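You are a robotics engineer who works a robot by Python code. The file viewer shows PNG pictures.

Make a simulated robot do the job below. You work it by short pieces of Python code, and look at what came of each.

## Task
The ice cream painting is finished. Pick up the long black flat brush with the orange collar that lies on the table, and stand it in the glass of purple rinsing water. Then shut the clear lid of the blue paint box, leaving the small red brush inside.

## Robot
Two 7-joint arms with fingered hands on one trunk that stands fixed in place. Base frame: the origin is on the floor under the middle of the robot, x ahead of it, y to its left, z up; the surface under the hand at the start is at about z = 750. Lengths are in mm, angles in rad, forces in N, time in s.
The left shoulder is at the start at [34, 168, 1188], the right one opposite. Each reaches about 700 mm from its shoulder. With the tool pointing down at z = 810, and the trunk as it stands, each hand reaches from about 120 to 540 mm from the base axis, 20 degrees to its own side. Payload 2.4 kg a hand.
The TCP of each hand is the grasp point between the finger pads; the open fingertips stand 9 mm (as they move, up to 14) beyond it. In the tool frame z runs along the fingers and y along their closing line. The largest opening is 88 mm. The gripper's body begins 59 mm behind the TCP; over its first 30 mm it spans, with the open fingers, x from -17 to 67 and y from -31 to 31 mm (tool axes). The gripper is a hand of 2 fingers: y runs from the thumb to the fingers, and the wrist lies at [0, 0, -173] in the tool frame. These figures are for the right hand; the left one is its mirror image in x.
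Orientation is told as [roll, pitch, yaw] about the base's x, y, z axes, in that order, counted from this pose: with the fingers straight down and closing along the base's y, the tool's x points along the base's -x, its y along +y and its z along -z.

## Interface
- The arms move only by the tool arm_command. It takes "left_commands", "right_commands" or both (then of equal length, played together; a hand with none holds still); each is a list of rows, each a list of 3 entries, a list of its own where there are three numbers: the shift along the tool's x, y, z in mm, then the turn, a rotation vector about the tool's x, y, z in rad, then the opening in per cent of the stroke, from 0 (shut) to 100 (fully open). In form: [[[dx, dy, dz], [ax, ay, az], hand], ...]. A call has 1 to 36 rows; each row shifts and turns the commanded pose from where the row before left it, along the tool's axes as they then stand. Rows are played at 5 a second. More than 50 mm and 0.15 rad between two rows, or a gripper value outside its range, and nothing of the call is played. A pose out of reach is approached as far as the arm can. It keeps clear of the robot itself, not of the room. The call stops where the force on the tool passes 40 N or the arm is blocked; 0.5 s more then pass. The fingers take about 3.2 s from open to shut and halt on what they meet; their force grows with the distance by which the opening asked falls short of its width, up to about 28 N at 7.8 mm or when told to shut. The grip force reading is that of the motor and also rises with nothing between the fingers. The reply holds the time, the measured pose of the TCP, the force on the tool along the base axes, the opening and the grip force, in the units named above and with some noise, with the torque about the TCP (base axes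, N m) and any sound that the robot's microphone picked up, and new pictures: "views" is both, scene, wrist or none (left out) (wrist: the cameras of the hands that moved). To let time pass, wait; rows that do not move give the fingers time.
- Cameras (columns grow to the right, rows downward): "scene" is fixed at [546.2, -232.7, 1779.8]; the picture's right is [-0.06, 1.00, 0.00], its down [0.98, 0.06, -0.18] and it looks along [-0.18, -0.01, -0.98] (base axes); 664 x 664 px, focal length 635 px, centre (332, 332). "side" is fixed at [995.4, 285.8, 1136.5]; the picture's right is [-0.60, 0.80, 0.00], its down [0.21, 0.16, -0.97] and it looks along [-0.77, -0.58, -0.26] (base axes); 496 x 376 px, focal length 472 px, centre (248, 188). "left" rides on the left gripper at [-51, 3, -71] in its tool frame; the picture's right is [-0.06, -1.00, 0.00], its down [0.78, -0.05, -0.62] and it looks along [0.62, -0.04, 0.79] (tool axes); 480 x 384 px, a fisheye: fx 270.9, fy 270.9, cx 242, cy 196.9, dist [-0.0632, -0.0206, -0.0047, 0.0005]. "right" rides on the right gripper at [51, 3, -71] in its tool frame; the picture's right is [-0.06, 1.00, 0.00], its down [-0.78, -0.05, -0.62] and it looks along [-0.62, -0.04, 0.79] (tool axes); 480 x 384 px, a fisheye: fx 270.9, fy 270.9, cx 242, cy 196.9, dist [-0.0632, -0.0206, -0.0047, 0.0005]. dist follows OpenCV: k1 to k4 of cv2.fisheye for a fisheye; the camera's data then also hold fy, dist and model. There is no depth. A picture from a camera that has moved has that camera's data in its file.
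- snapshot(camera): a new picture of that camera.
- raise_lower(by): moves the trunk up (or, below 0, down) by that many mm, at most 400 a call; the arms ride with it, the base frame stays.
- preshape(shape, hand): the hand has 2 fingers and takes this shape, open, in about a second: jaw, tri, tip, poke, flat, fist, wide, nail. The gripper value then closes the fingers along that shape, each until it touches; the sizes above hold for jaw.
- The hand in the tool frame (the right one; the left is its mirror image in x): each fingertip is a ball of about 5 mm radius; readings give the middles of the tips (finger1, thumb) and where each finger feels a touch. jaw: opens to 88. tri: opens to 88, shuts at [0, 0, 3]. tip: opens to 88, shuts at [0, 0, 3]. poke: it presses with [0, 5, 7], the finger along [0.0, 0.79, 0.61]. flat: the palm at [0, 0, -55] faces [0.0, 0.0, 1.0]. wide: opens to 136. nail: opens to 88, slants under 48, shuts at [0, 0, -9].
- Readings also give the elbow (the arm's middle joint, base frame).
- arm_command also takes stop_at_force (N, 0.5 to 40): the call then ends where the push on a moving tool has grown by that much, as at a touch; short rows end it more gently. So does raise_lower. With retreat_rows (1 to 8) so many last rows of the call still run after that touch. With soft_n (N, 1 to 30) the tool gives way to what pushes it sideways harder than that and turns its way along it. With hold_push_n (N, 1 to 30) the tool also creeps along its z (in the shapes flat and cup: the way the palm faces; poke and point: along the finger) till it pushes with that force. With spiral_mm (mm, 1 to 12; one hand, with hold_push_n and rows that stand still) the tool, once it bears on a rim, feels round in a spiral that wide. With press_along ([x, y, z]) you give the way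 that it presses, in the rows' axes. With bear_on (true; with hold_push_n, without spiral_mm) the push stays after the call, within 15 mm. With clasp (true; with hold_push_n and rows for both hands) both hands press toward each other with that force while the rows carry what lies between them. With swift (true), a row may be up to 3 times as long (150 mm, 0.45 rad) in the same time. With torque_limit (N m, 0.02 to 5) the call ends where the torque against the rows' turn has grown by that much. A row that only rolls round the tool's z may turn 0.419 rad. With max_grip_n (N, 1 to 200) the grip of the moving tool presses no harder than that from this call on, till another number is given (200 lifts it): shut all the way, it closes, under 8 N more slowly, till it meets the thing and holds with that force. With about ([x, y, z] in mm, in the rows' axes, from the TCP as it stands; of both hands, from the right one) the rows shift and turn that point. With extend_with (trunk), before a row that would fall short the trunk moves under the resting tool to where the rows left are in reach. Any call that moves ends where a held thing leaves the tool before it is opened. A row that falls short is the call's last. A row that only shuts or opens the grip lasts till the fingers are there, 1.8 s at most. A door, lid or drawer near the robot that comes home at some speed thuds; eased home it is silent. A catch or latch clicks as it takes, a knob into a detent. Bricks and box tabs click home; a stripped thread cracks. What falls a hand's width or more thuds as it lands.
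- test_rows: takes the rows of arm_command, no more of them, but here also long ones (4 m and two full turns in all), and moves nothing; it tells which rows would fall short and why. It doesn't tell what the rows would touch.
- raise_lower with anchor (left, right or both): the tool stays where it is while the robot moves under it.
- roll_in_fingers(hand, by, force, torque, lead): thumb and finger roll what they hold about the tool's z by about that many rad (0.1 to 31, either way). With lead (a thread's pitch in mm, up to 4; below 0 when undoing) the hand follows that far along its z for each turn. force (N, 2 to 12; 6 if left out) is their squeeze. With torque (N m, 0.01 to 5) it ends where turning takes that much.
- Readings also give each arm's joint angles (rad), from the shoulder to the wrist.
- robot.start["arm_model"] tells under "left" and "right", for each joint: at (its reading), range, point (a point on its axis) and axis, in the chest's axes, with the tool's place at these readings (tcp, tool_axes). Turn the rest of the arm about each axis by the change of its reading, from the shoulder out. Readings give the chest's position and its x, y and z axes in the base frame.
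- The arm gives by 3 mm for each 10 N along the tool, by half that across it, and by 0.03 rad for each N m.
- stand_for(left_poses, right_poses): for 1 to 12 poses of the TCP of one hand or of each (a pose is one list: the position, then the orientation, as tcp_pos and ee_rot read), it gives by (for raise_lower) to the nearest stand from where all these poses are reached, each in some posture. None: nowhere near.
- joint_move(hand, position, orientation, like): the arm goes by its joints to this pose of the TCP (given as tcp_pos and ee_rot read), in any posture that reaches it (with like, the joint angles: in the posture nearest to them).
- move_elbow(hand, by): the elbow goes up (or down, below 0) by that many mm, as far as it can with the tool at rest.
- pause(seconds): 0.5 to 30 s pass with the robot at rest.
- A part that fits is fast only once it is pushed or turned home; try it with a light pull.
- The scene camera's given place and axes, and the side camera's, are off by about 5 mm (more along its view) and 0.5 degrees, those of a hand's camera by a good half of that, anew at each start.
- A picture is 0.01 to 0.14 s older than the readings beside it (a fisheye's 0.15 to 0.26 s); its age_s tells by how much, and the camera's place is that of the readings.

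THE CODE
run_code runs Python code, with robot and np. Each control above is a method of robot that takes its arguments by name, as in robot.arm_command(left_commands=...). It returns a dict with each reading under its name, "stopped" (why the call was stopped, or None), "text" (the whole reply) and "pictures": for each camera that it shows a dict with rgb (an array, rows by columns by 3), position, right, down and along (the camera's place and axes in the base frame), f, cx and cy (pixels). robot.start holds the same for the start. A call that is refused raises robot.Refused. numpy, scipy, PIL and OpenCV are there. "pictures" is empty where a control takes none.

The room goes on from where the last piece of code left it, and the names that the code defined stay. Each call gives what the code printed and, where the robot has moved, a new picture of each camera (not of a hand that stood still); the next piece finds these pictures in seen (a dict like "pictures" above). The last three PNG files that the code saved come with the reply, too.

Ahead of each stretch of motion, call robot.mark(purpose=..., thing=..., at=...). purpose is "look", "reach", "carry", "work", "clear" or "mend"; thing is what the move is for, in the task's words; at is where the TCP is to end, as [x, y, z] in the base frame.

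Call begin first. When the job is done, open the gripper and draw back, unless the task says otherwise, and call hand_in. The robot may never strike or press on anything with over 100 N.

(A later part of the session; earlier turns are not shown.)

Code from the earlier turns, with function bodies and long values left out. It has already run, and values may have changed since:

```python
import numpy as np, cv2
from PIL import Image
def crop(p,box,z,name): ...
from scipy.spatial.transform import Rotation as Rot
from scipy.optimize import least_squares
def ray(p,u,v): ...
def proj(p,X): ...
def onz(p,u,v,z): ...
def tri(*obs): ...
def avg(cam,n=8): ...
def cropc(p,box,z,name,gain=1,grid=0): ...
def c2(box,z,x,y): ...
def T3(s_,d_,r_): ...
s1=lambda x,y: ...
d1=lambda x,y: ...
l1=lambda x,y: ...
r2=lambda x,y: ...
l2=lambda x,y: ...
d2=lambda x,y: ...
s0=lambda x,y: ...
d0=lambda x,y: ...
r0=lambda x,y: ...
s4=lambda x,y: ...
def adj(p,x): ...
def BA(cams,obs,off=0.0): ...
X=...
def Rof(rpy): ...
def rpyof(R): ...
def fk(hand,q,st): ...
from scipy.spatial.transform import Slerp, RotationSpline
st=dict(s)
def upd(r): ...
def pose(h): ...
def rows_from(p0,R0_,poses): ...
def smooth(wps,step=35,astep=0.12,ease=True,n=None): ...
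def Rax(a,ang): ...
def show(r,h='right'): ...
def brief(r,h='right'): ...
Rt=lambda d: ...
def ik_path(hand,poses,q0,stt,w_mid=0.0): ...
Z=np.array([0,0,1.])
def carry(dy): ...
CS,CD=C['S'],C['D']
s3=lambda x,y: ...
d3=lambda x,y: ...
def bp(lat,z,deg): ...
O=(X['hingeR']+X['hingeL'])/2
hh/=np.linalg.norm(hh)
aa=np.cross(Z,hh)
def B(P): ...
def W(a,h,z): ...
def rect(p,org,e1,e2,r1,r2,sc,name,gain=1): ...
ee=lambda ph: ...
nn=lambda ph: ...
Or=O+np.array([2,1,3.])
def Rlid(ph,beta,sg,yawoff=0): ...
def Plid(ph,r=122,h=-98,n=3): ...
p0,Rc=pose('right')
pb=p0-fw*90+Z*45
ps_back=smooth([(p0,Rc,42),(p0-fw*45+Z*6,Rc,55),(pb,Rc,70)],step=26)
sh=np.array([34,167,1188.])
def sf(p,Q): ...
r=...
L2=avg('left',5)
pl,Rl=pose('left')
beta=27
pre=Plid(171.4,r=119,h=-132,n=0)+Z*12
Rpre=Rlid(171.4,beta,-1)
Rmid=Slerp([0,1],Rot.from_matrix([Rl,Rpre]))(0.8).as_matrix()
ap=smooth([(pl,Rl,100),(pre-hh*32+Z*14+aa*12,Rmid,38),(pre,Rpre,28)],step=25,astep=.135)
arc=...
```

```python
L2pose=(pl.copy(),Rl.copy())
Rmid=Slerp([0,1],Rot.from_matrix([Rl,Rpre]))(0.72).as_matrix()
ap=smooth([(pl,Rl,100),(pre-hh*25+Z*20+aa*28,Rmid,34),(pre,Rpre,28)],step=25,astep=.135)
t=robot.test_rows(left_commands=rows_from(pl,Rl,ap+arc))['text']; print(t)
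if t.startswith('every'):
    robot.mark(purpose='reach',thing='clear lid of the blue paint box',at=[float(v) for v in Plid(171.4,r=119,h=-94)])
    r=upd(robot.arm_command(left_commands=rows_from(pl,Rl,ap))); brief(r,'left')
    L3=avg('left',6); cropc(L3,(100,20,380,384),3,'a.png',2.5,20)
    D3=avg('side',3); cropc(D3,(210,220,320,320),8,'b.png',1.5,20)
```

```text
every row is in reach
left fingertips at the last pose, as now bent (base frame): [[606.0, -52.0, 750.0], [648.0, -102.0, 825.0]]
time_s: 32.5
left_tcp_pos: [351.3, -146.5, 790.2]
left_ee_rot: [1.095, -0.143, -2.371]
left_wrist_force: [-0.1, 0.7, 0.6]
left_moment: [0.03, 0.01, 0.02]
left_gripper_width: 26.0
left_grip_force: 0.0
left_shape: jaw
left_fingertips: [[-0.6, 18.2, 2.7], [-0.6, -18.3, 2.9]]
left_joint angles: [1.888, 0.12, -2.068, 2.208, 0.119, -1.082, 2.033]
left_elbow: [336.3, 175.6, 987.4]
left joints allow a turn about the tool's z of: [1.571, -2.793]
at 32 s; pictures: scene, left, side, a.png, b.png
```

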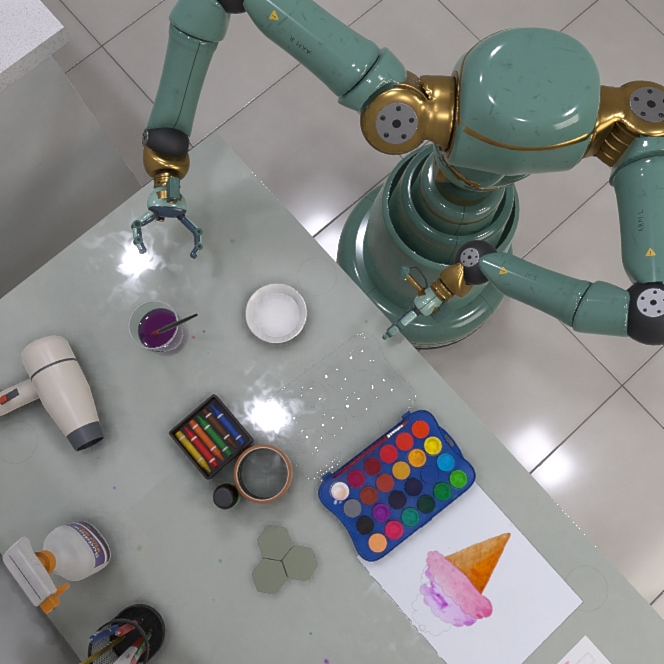

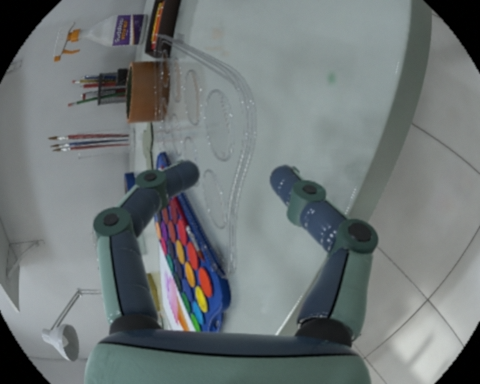

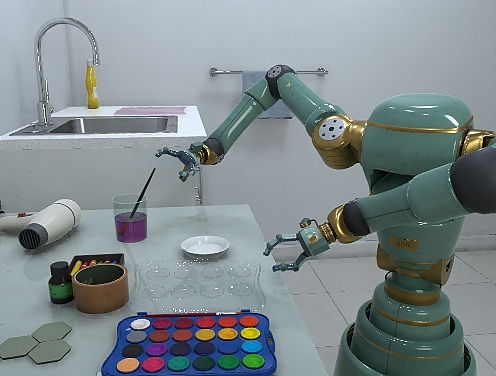

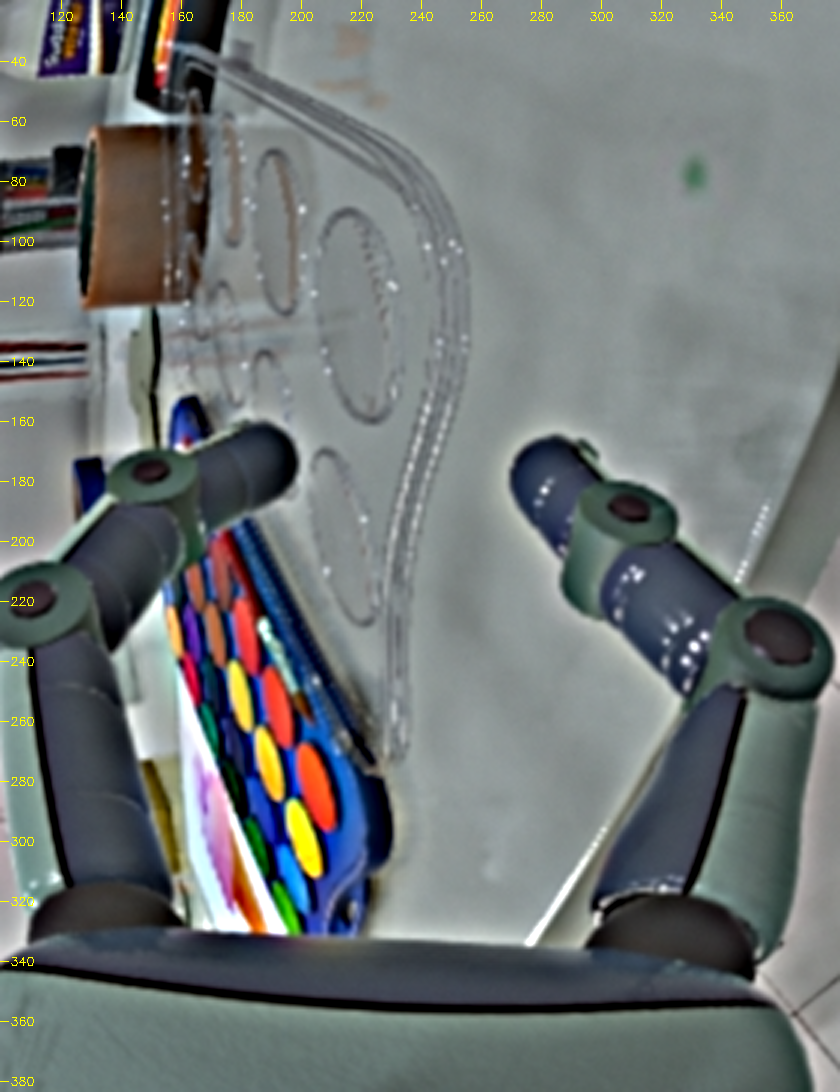

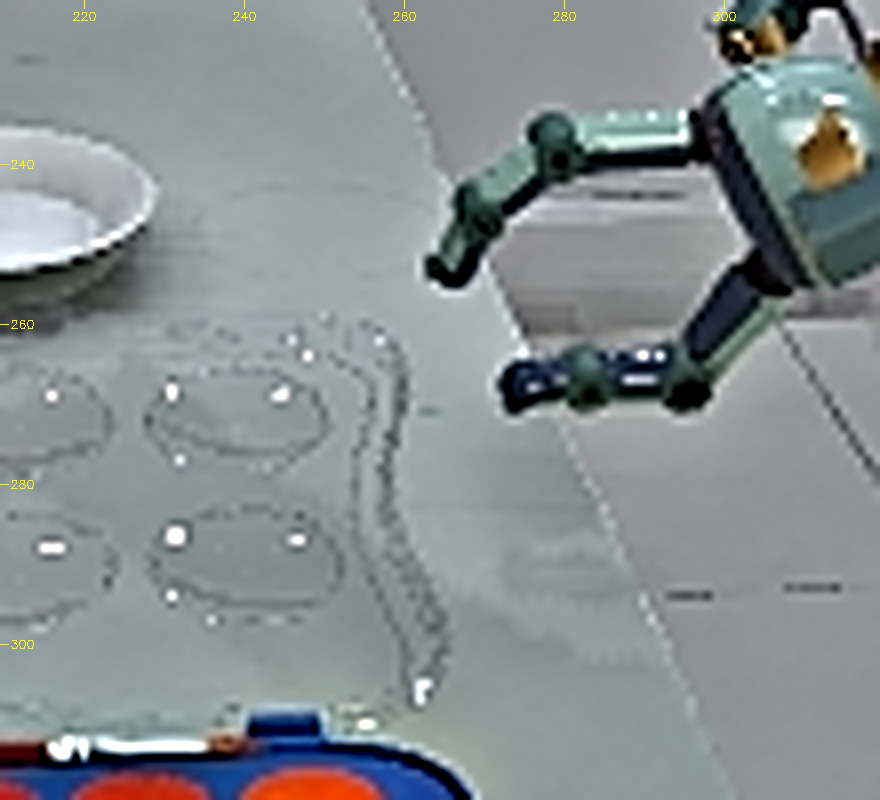

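```python
pl,Rl=pose('left')
tips=[pl+Rl@np.array(t) for t in st['left_fingertips']]
for t in tips: print(t,B(t),'side',proj(CD,t),'scene',proj(CS,t),'hand',proj(L3,t))
d4=lambda x,y:c2((210,220),8,x,y); l4=lambda x,y:c2((100,20),3,x,y)
print(d4(453,268),d4(520,384),l4(262,460),l4(547,473))
def onplane(p,uv,org,n): o,d=ray(p,*uv); return o+d*((org-o)@n)/(d@n)
for nm,xy in[('up tip',(453,268)),('low tip',(520,384)),('kn1',(586,383)),('kn2',(686,383))]:
    P_=onplane(CD,d4(*xy),pl,Rl[:,0]); print(nm,P_,B(P_),Rl.T@(P_-pl))
S4=avg('scene',3); cropc(S4,(350,280,450,370),9,'b.png',1,10)
# correct hand camera by its view of the tips
def f(x): 
    q=adj(L3,x); return np.r_[(proj(q,tips[0])-l4(262,460)),(proj(q,tips[1])-l4(547,473)),x[:3]/3,x[3:]/0.005]
xs=least_squares(f,np.zeros(6),x_scale='jac').x; L3c=adj(L3,xs); print(xs)
print('green',B(onz(L3c,*l4(695,175),750.5)),B(X['green']))
print('orange',proj(L3c,X['orange']+Z*3.4),l4(316,786),'well',proj(L3c,X['wf4']+Z*3.4),l4(355,315))
im=cv2.resize(L3['rgb'][20:384,100:380].astype(np.float32),None,fx=3,fy=3,interpolation=cv2.INTER_CUBIC); bl=cv2.GaussianBlur(im,(0,0),18); im=np.clip(128+(im-bl)*2.5+(bl-128)*.7,0,255).astype(np.uint8)
outl=[(20,-112),(30,-113),(50,-109),(75,-106),(100,-109),(119,-113),(130,-112),(140,-106),(147,-98),(150,-85),(150,-50),(150,0)]
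for n_,col in((0,(255,0,0)),(6.5,(0,255,0))):
    for r_,h_ in outl:
        uv=proj(L3c,O+Z*3.4+ee(171.4)*r_+nn(171.4)*n_+hh*h_); cv2.circle(im,(int((uv[0]-100+.5)*3),int((uv[1]-20+.5)*3)),2,col,-1)
Image.fromarray(im).save('a.png')
```

```text
[ 359.88  -153.134  805.075] [-111.672 -122.707   47.989] side [266.221 252.49 ] scene [387.226 337.731] hand [191.311 182.879]
[ 345.032 -144.496  772.869] [-117.424 -138.894   15.783] side [274.66  267.691] scene [391.19  332.628] hand [299.724 188.046]
(266.125, 253.0) (274.5, 267.5) (186.83333333333331, 172.83333333333334) (281.83333333333337, 177.16666666666666)
up tip [ 360.419 -152.964  804.373] [-111.151 -122.489   47.287] [ 0.    17.762  3.211]
low tip [ 345.853 -144.313  773.638] [-116.679 -138.503   16.552] [ -0.    -17.331   2.897]
kn1 [ 335.275 -133.546  773.009] [-117.797 -153.555   15.923] [ -0.    -24.809 -10.229]
kn2 [ 319.088 -117.155  771.65 ] [-119.56  -176.524   14.564] [ -0.    -36.581 -30.078]
[-10.01    5.95    1.944   0.001   0.001   0.001]
green [-155.989 -124.108   -6.586] [-160.401 -122.381   -9.958]
orange [206.4   276.528] (204.83333333333331, 281.5) well [218.114 116.778] (217.83333333333331, 124.5)
at 32 s; pictures: b.png, a.png
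```

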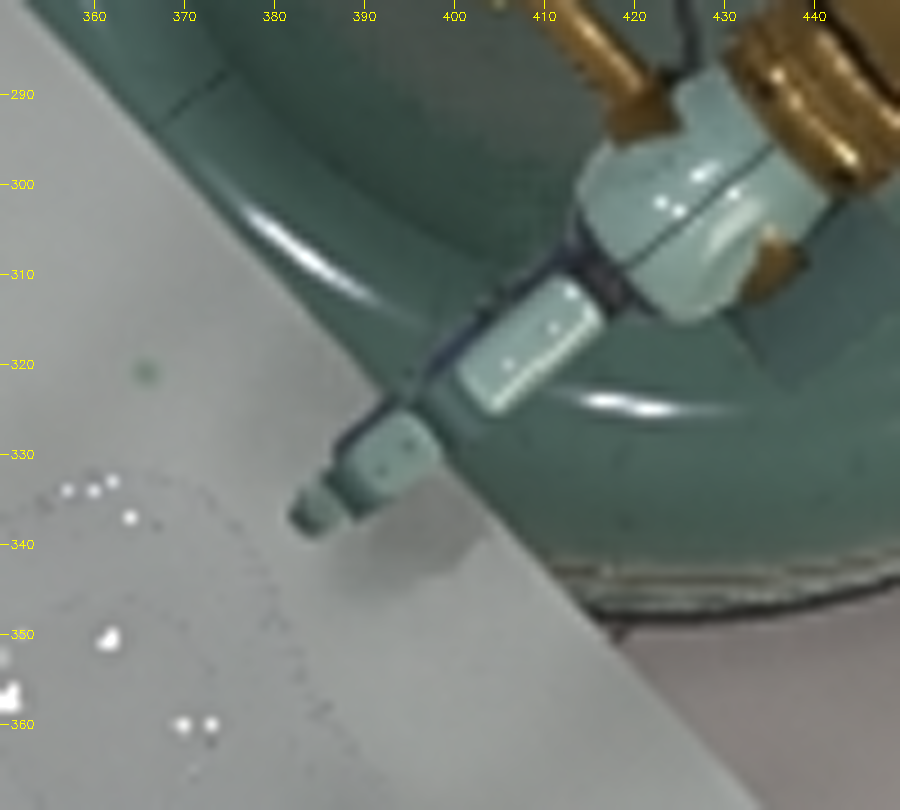

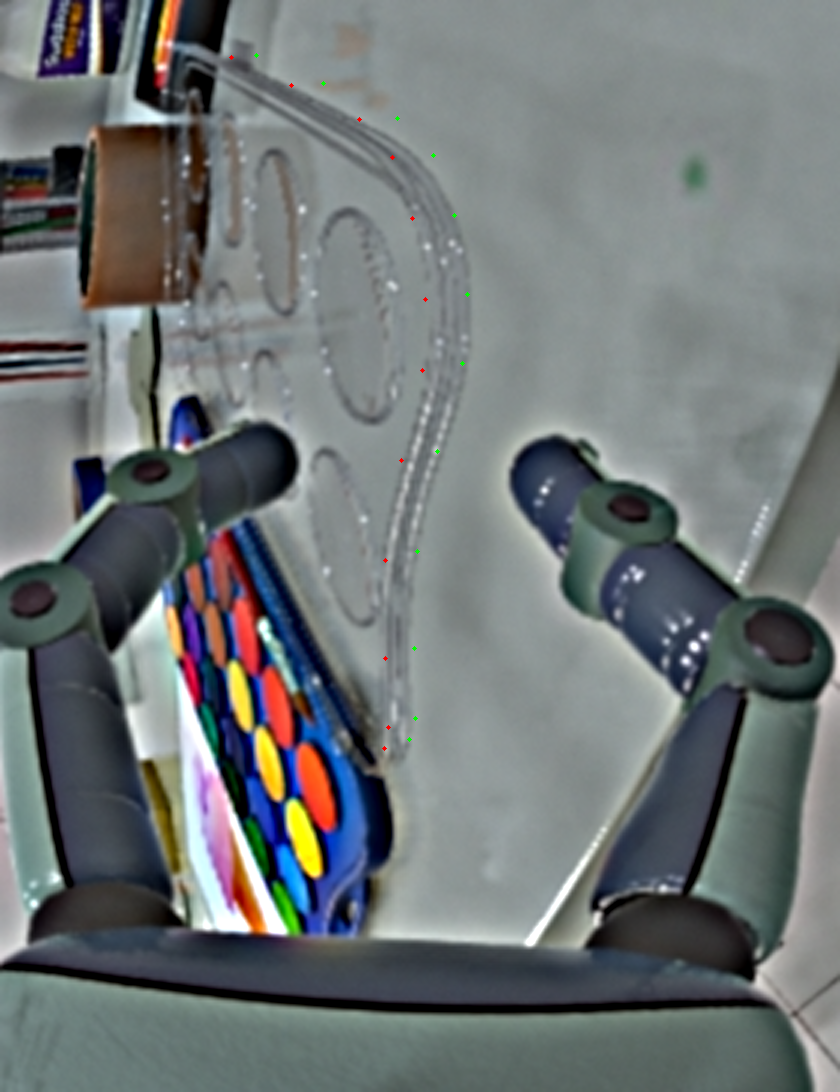

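```python
Or=O+aa*4.5-hh*0.5+Z*2.5
def Br(P): d=np.array(P)-Or; return np.array([d@aa,d@hh,d[2]])
def half(g): return 5.6+g*0.45
def by_tip(which,Pt,Rm,g): return (Pt-Rm@np.array([-.5,which*half(g),2.9]),Rm,g)
def Wr(a,h,z): return Or+aa*a+hh*h+Z*z
R_in=Rlid(171.4,beta,-1)
zt=761.7-Or[2]
ps=[by_tip(-1,Wr(-121.5,-135,zt+6.5),R_in,28),by_tip(-1,Wr(-121,-128,zt+1.5),R_in,28),by_tip(-1,Wr(-121,-120,zt),R_in,28),by_tip(-1,Wr(-121,-112,zt),R_in,28),by_tip(-1,Wr(-121,-105,zt),R_in,28),by_tip(-1,Wr(-121,-100,zt),R_in,28)]
print(Br(tips[1]),rows_from(pl,Rl,ps))
r=upd(robot.arm_command(left_commands=rows_from(pl,Rl,ps),stop_at_force=3)); brief(r,'left')
pl,Rl=pose('left'); print([Br(pl+Rl@np.array(t)) for t in st['left_fingertips']])
L4=avg('left',4); cropc(L4,(100,20,380,384),3,'a.png',2.5,20)
D3=avg('side',3); cropc(D3,(210,220,320,320),8,'b.png',1.5,20)
```

```text
[-121.924 -138.394   13.283] [[[0.5944097630239026, -2.6165139630628222, 5.137498569402064], [-2.8024764146179023e-05, 0.004671040482880429, 0.008128984927127214], 28.0], [[0.6853496464578145, -1.187972235141608, 8.506998168016267], [0.0, 0.0, 0.0], 28.0], [[-0.34324555248221755, 2.269605448898925, 7.809037943116261], [0.0, 0.0, 0.0], 28.0], [[-0.5431010023898776, 3.5910880284175755, 7.12805219350696], [0.0, 0.0, 0.0], 28.0], [[-0.47521337709115574, 3.1422020248653597, 6.237045669318558], [0.0, 0.0, 0.0], 28.0], [[-0.33943812649367083, 2.244430017760988, 4.455032620941856], [0.0, 0.0, 0.0], 28.0]]
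time_s: 34.7
left_tcp_pos: [375.7, -178.0, 778.6]
left_ee_rot: [1.09, -0.132, -2.37]
left_wrist_force: [0.5, 0.5, -0.1]
left_moment: [0.0, 0.01, 0.01]
left_gripper_width: 26.0
left_grip_force: 0.0
left_shape: jaw
left_fingertips: [[-0.6, 18.2, 2.7], [-0.6, -18.3, 2.9]]
left_joint angles: [1.857, 0.033, -2.068, 2.016, 0.14, -0.984, 2.014]
left_elbow: [337.1, 151.9, 978.8]
left joints allow a turn about the tool's z of: [1.571, -2.793]
[array([-118.056,  -82.316,   33.851]), array([-123.471,  -98.684,    1.679])]
at 35 s; pictures: scene, left, side, a.png, b.png
```

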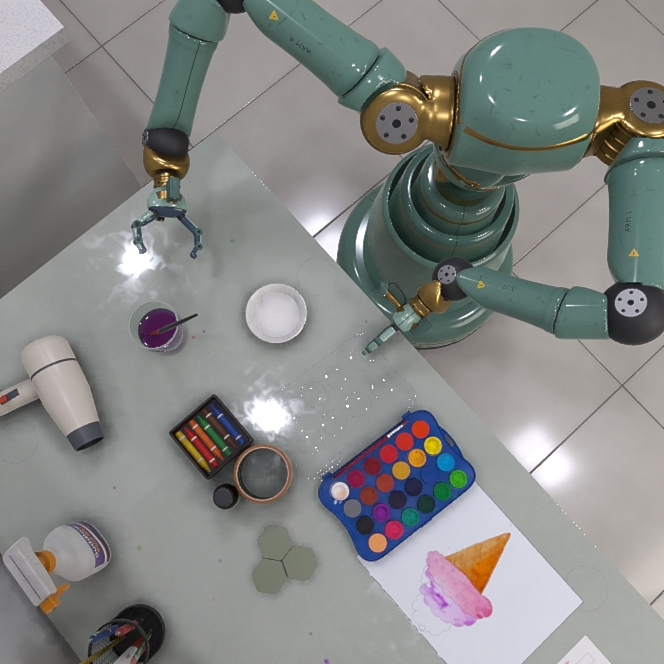

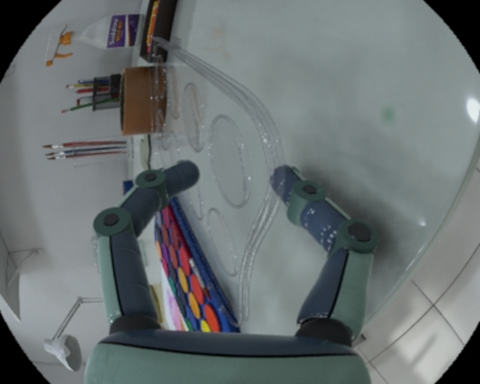

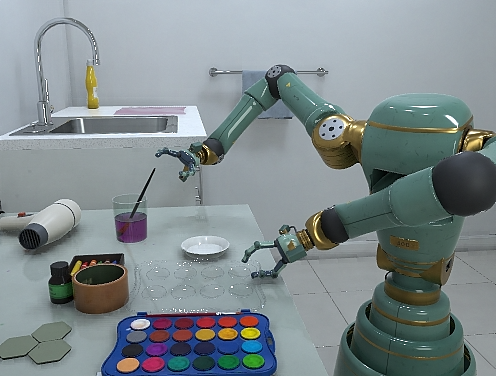

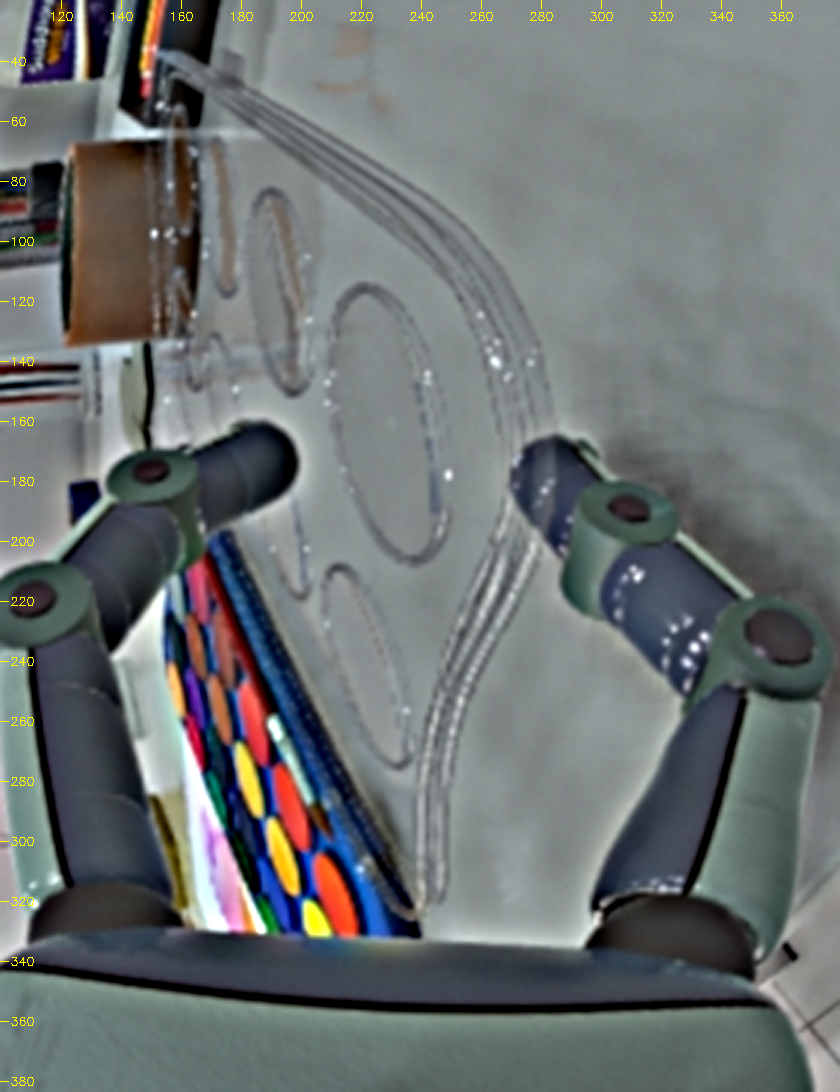

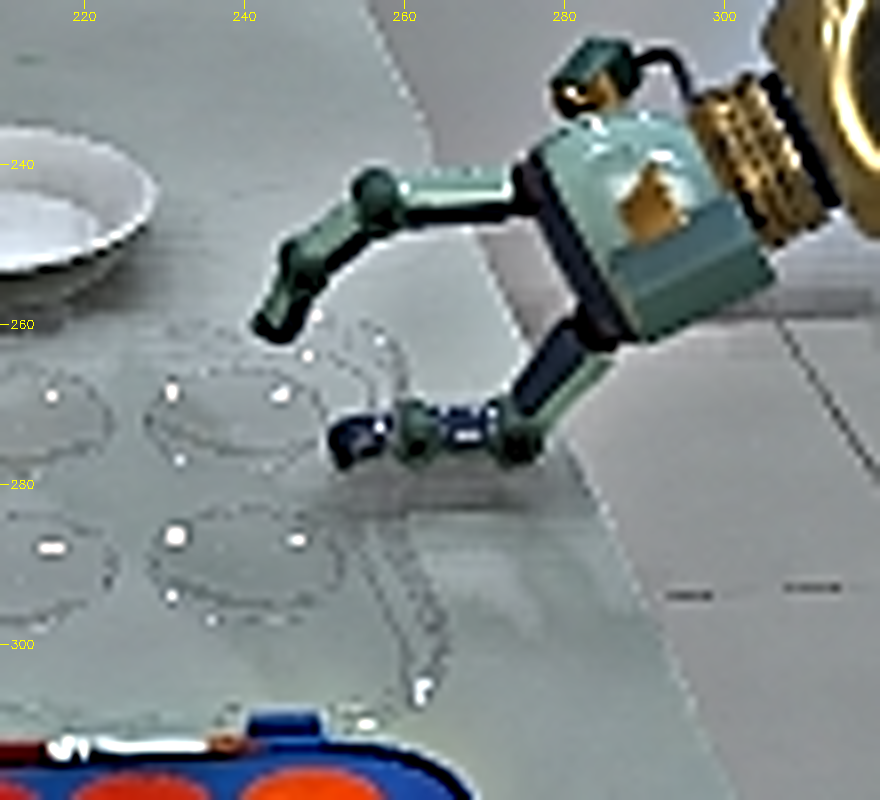

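```python
def Lp(ph,r,h,n): return Or+ee(ph)*r+hh*h+nn(ph)*n
phs=[171,167,162,156,150,144,138,132,126,120,114,109,106]
ps=[by_tip(-1,Lp(ph,121,-98.5,11.5),Rlid(ph,beta,-1),float(np.interp(ph,[115,163],[12,28]))) for ph in phs]
robot.mark(purpose='work',thing='clear lid of the blue paint box',at=[float(v) for v in Plid(14,r=121,h=-95)])
rows=rows_from(pl,Rl,ps)
t=robot.test_rows(left_commands=rows)['text']; print(t)
if t.startswith('every'):
    r=upd(robot.arm_command(left_commands=rows,max_grip_n=8)); brief(r,'left')
    pl,Rl=pose('left'); print([Br(pl+Rl@np.array(t)) for t in st['left_fingertips']])
    L4=avg('left',4); cropc(L4,(100,20,380,384),3,'a.png',2.5,20)
    D3=avg('side',3); cropc(D3,(80,140,340,376),4,'b.png',1.5,20)
```

```text
every row is in reach
left fingertips at the last pose, as now bent (base frame): [[452.0, -108.0, 880.0], [423.0, -127.0, 871.0]]
time_s: 37.7
left_tcp_pos: [434.7, -117.1, 875.3]
left_ee_rot: [0.496, -1.03, -1.431]
left_wrist_force: [0.4, 0.8, 0.7]
left_moment: [0.0, -0.06, -0.02]
left_gripper_width: 10.2
left_grip_force: 0.0
left_shape: jaw
left_fingertips: [[0.8, 11.0, 4.3], [-0.3, -10.8, 2.5]]
left_joint angles: [1.787, 0.424, -1.627, 2.073, 0.586, -0.853, 2.491]
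left_elbow: [322.8, 253.8, 968.3]
left joints allow a turn about the tool's z of: [6.283, -1.92]
[array([-24.987, -96.518, 115.776]), array([ -46.251, -100.348,  112.193])]
at 38 s; pictures: scene, left, side, a.png, b.png
```

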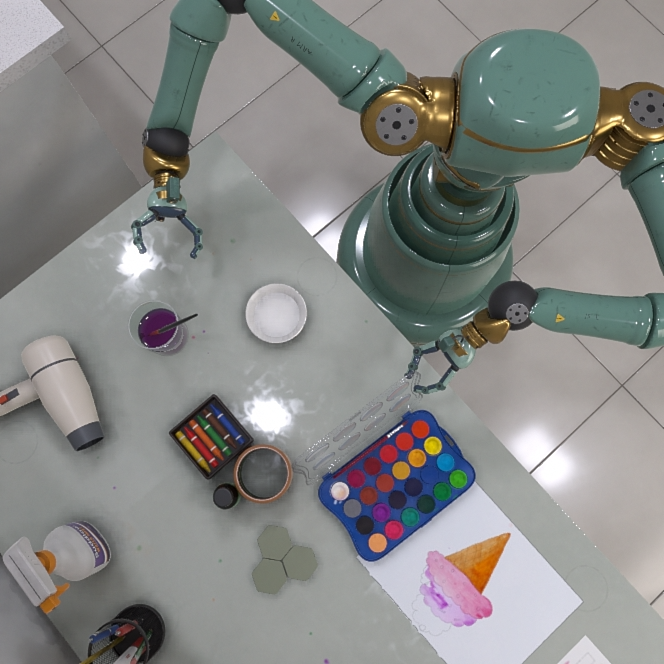

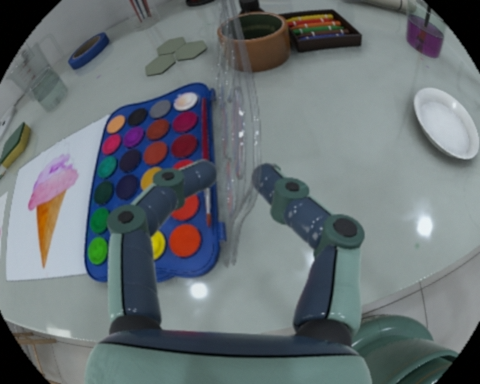

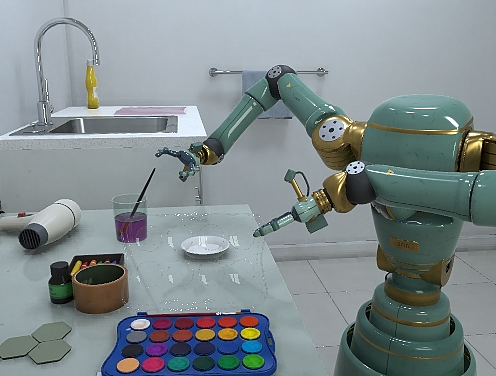

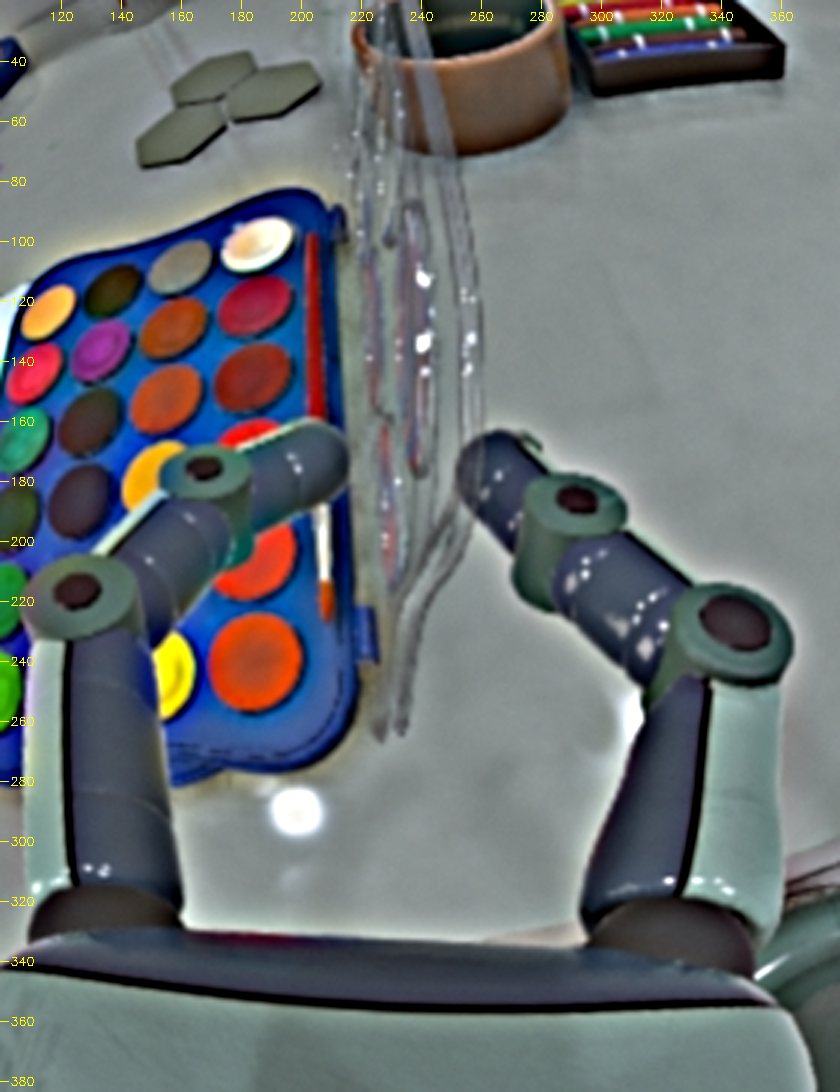

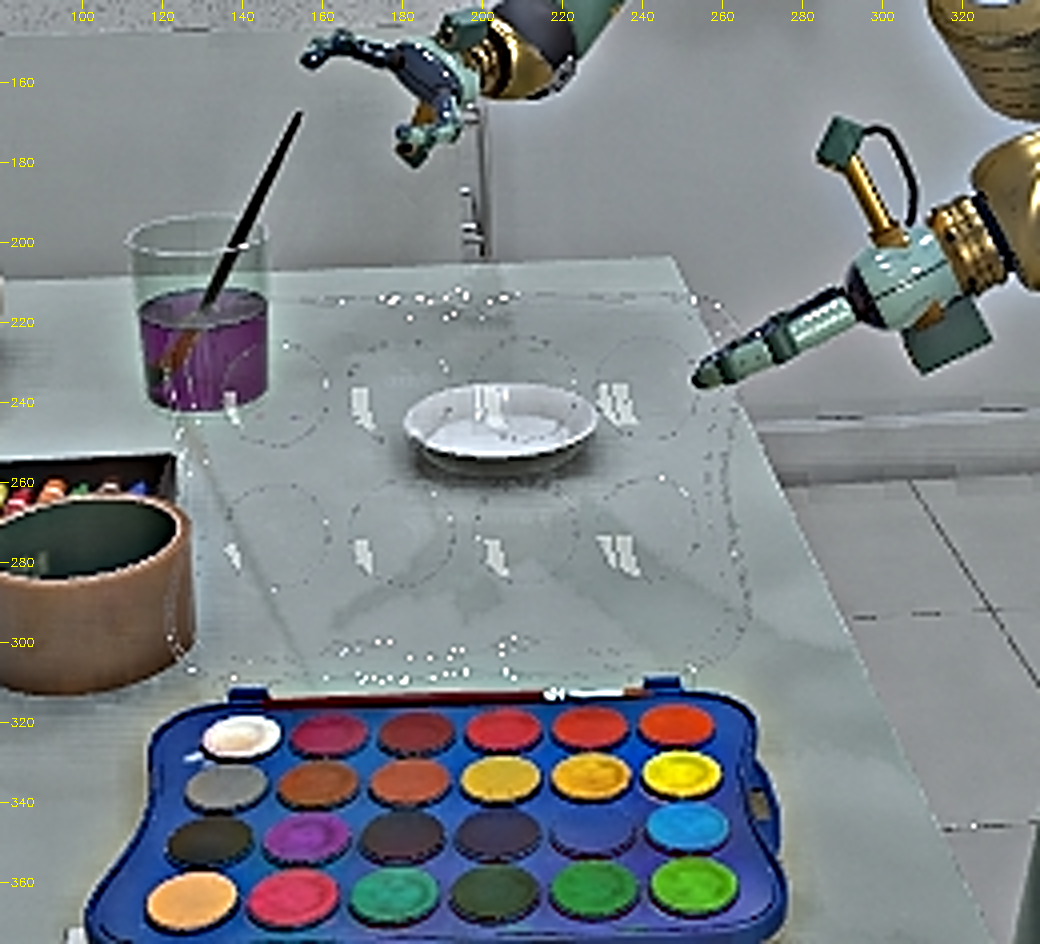

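```python
phs=[100,95,89,83,77,71,64,57,50,43,36,30,24,19,15,12.5]
ps=[by_tip(1,Lp(ph,122,float(np.interp(ph,[60,100],[-101,-97])),float(np.interp(ph,[60,100],[-4,-8]))),Rlid(ph,float(np.interp(ph,[15,60],[25,27])),-1),float(np.interp(ph,[20,55],[24,12]))) for ph in phs]
rows=rows_from(pl,Rl,ps)
t=robot.test_rows(left_commands=rows)['text']; print(t)
if t.startswith('every'):
    r=upd(robot.arm_command(left_commands=rows)); brief(r,'left')
    pl,Rl=pose('left'); print([Br(pl+Rl@np.array(t)) for t in st['left_fingertips']])
    L4=avg('left',4); cropc(L4,(100,20,380,384),3,'a.png',1.5,20)
    D3=avg('side',3); cropc(D3,(80,260,380,376),4,'b.png',1.2,20)
```

```text
every row is in reach
left fingertips at the last pose, as now bent (base frame): [[556.0, -19.0, 788.0], [558.0, -28.0, 808.0]]
time_s: 41.4
left_tcp_pos: [555.6, -22.0, 799.2]
left_ee_rot: [-1.129, -0.202, 0.608]
left_wrist_force: [0.7, -0.8, -0.2]
left_moment: [0.02, 0.02, -0.01]
left_gripper_width: 19.2
left_grip_force: 0.0
left_shape: jaw
left_fingertips: [[-0.2, 15.6, 3.4], [-0.7, -15.9, 2.6]]
left_joint angles: [0.984, 0.379, -0.747, 1.6, 0.946, -0.813, 2.784]
left_elbow: [264.9, 248.9, 799.8]
left joints allow a turn about the tool's z of: [6.283, -0.873]
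[array([121.578, -99.106,  24.415]), array([115.107, -86.917,  52.746])]
at 41 s; pictures: scene, left, side, a.png, b.png
```

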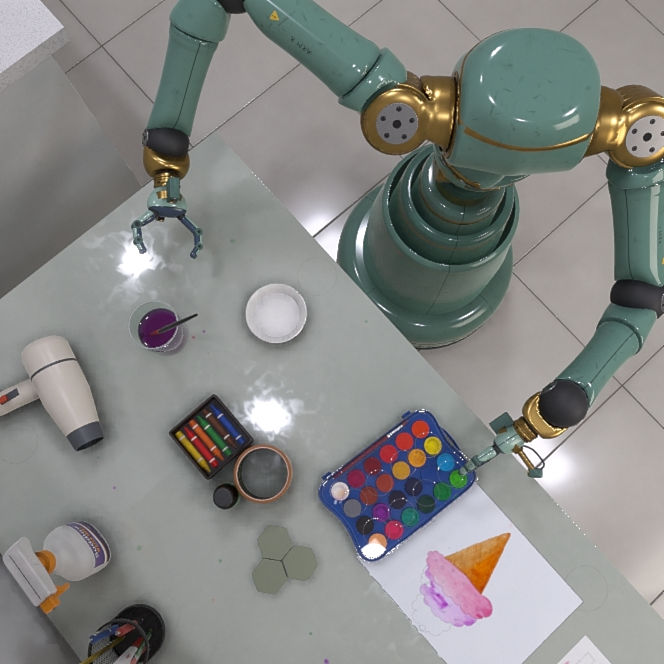

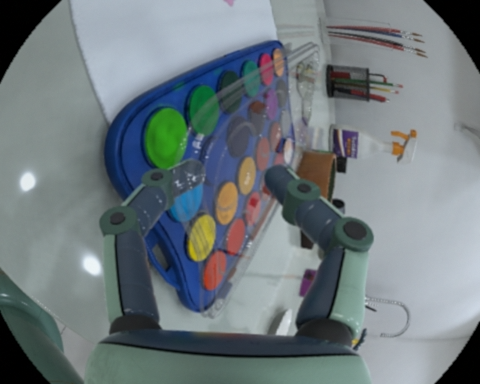

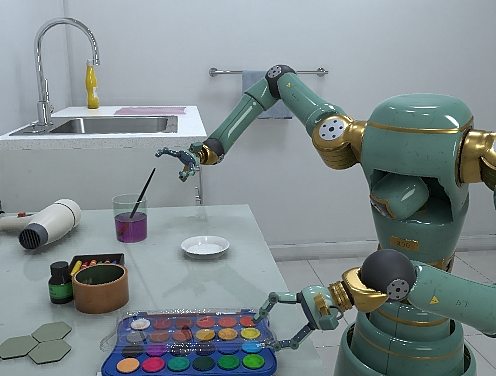

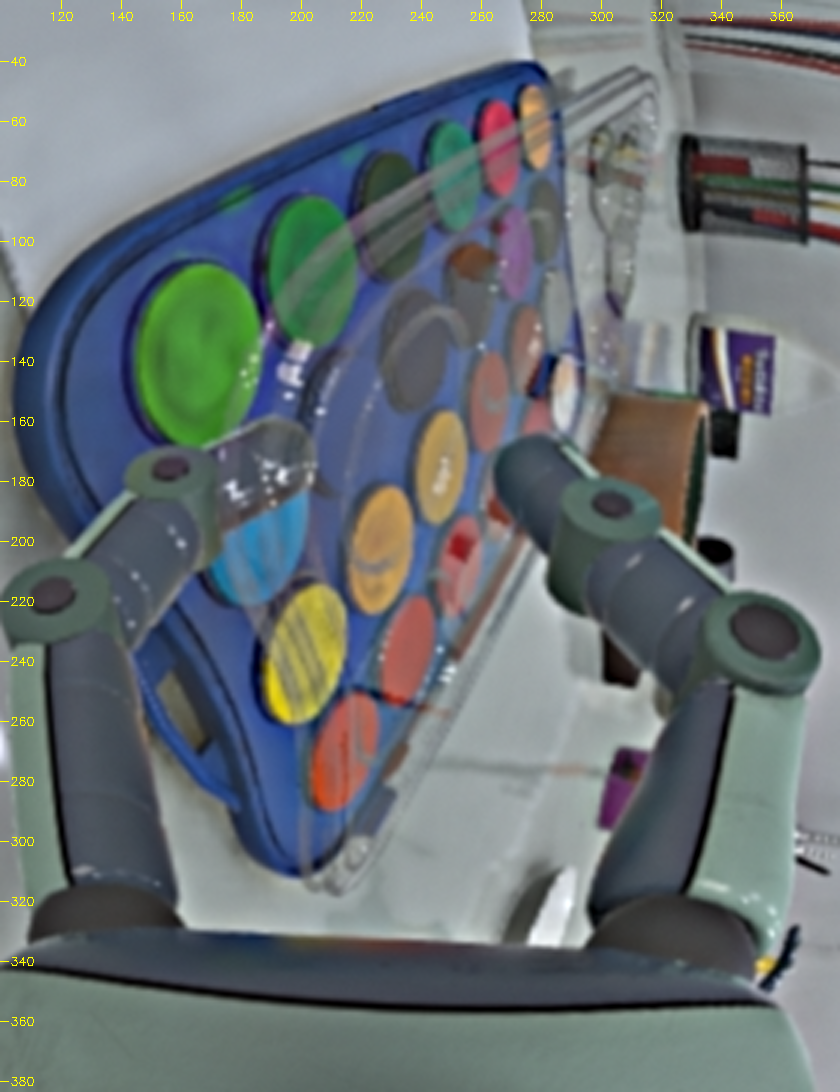

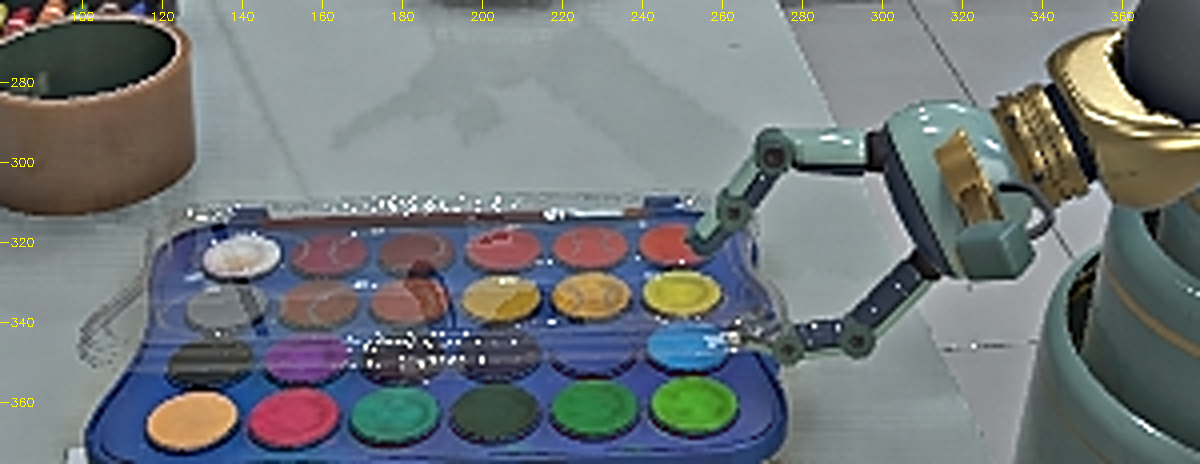

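```python
path=[(122.5,-101,19,10),(123,-104,13.5,8),(123,-108,10.5,7),(123,-112,9.5,6),(123,-115.5,8.5,6),(123,-118.5,7,6),(123,-121.5,6,6),(123,-126,6,6)]
ps=[by_tip(1,Wr(a_,h_,z_),Rlid(ph,26,-1),24) for a_,h_,z_,ph in path]
rows=rows_from(pl,Rl,ps)
robot.mark(purpose='work',thing='clear lid of the blue paint box',at=[float(v) for v in ps[-1][0]])
t=robot.test_rows(left_commands=rows)['text']; print(t)
if t.startswith('every'):
    r=upd(robot.arm_command(left_commands=rows,stop_at_force=4)); brief(r,'left')
    pl,Rl=pose('left'); print([Br(pl+Rl@np.array(t)) for t in st['left_fingertips']])
    L5=avg('left',5); cropc(L5,(100,20,380,384),3,'a.png',1.5,20)
    D5=avg('side',4); cropc(D5,(80,290,330,376),5,'b.png',1.2,20)
```

```text
every row is in reach
left fingertips at the last pose, as now bent (base frame): [[539.0, 4.0, 766.0], [545.0, -8.0, 795.0]]
time_s: 43.4
left_tcp_pos: [539.2, 0.4, 782.9]
left_ee_rot: [-1.11, -0.098, 0.656]
left_wrist_force: [-0.3, -0.4, 0.1]
left_moment: [-0.01, -0.03, -0.02]
left_gripper_width: 19.4
left_grip_force: 0.1
left_shape: jaw
left_fingertips: [[-0.2, 15.6, 3.4], [-0.7, -15.9, 2.6]]
left_joint angles: [0.834, 0.36, -0.581, 1.681, 0.916, -0.922, 2.791]
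left_elbow: [239.2, 248.4, 774.1]
left joints allow a turn about the tool's z of: [6.283, -0.873]
heard: click
[array([ 121.785, -127.339,    7.923]), array([ 118.872, -114.17 ,   36.405])]
at 43 s; pictures: scene, left, side, a.png, b.png
```

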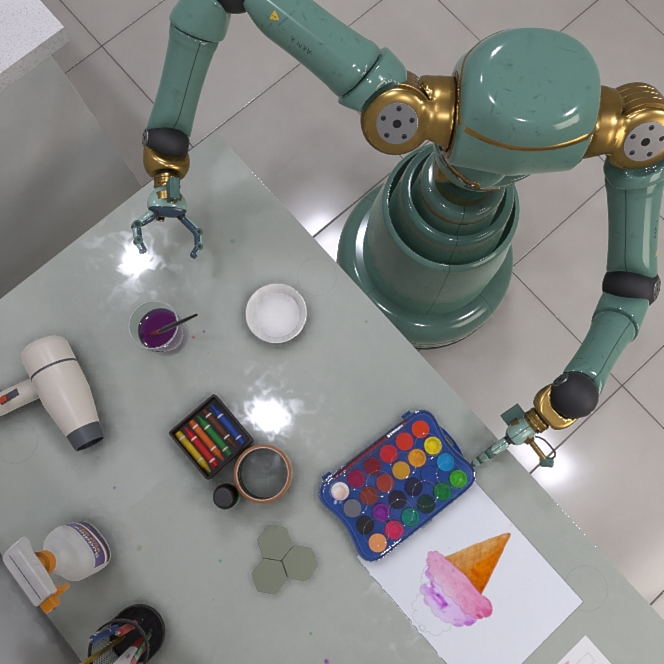

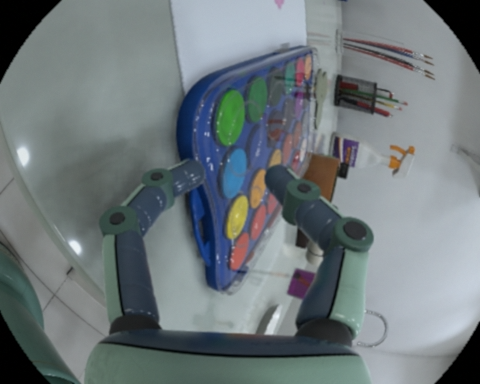

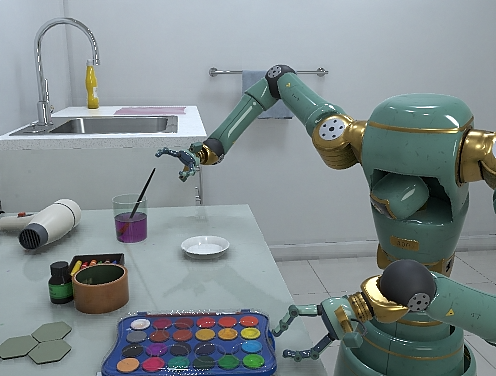

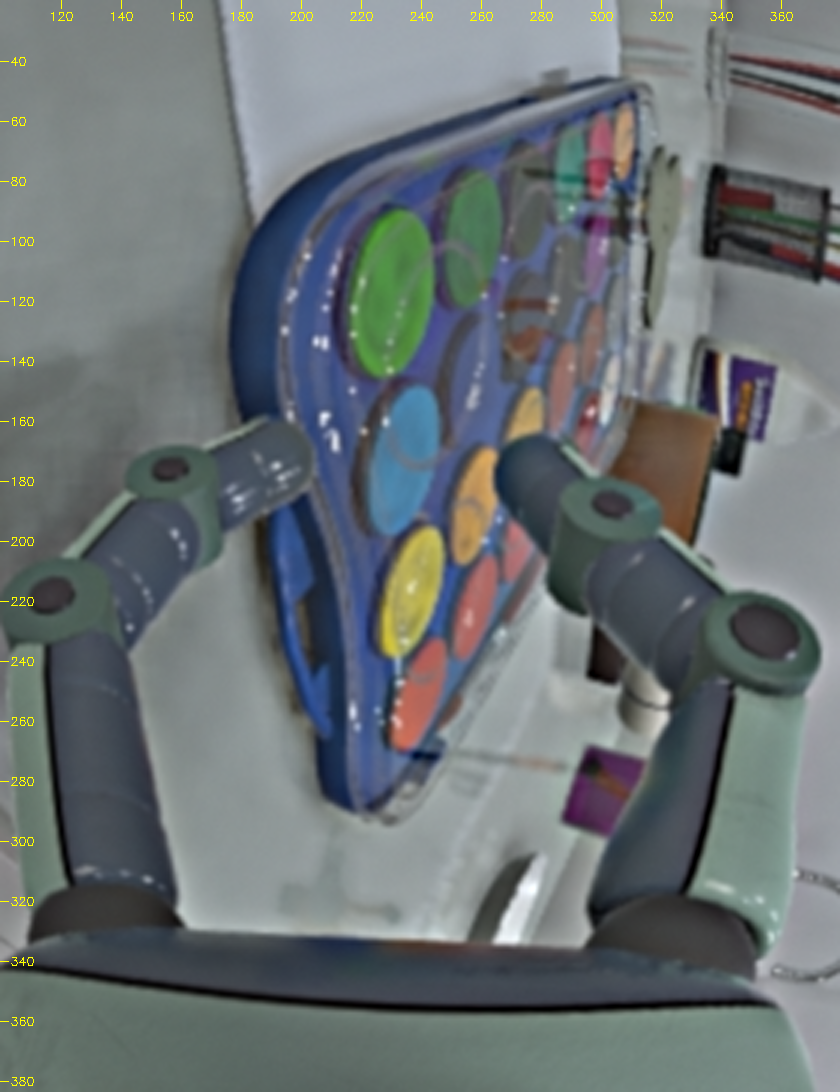

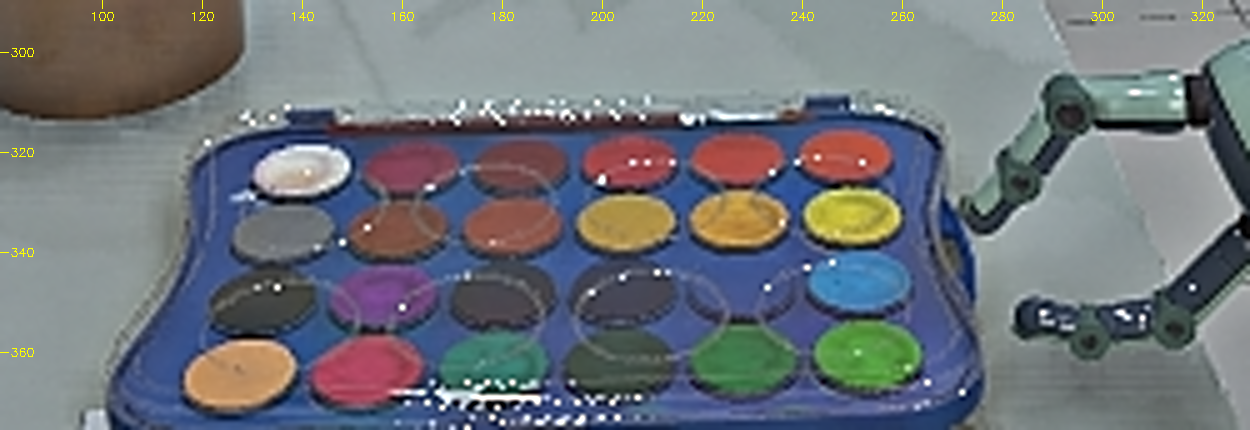

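```python
D5=avg('side',8); S5=avg('scene',6)
z=8; box=(110,305,270,376)
im=np.clip(cv2.resize(D5['rgb'][box[1]:box[3],box[0]:box[2]].astype(np.float32),None,fx=z,fy=z,interpolation=cv2.INTER_CUBIC)*1.3,0,255).astype(np.uint8)
wl=[]
for k in('wf4','wf3','wf2','wn1','wn2','wn3'):
    d=X[k]-O; wl.append((d@ee(171.4),d@hh,d@nn(171.4)))
print(np.array(wl))
for ph,col in((0,(0,255,0)),(1.5,(255,0,0))):
    for r_,h_,n_ in wl:
        for t in np.linspace(0,2*np.pi,16,endpoint=False):
            uv=proj(CD,O+ee(ph)*(r_+20*np.cos(t))+hh*(h_+20*np.sin(t))+nn(ph)*n_)
            cv2.circle(im,(int((uv[0]-box[0]+.5)*z),int((uv[1]-box[1]+.5)*z)),2,col,-1)
Image.fromarray(im).save('a.png')
cropc(L5,(165,35,325,175),7,'b.png',1.5,20)
q=dict(CS); q['rgb']=S5['rgb']; rect(q,O,-hh,aa,(-140,180),(-30,170),3,'c.png')
```

```text
[[113.686 -74.893   5.529]
 [113.665 -26.376   5.665]
 [113.961  21.245   5.634]
 [ 59.33   69.08    5.24 ]
 [ 59.733  21.167   5.633]
 [ 59.247 -27.033   5.667]]
at 43 s; pictures: a.png, b.png, c.png
```

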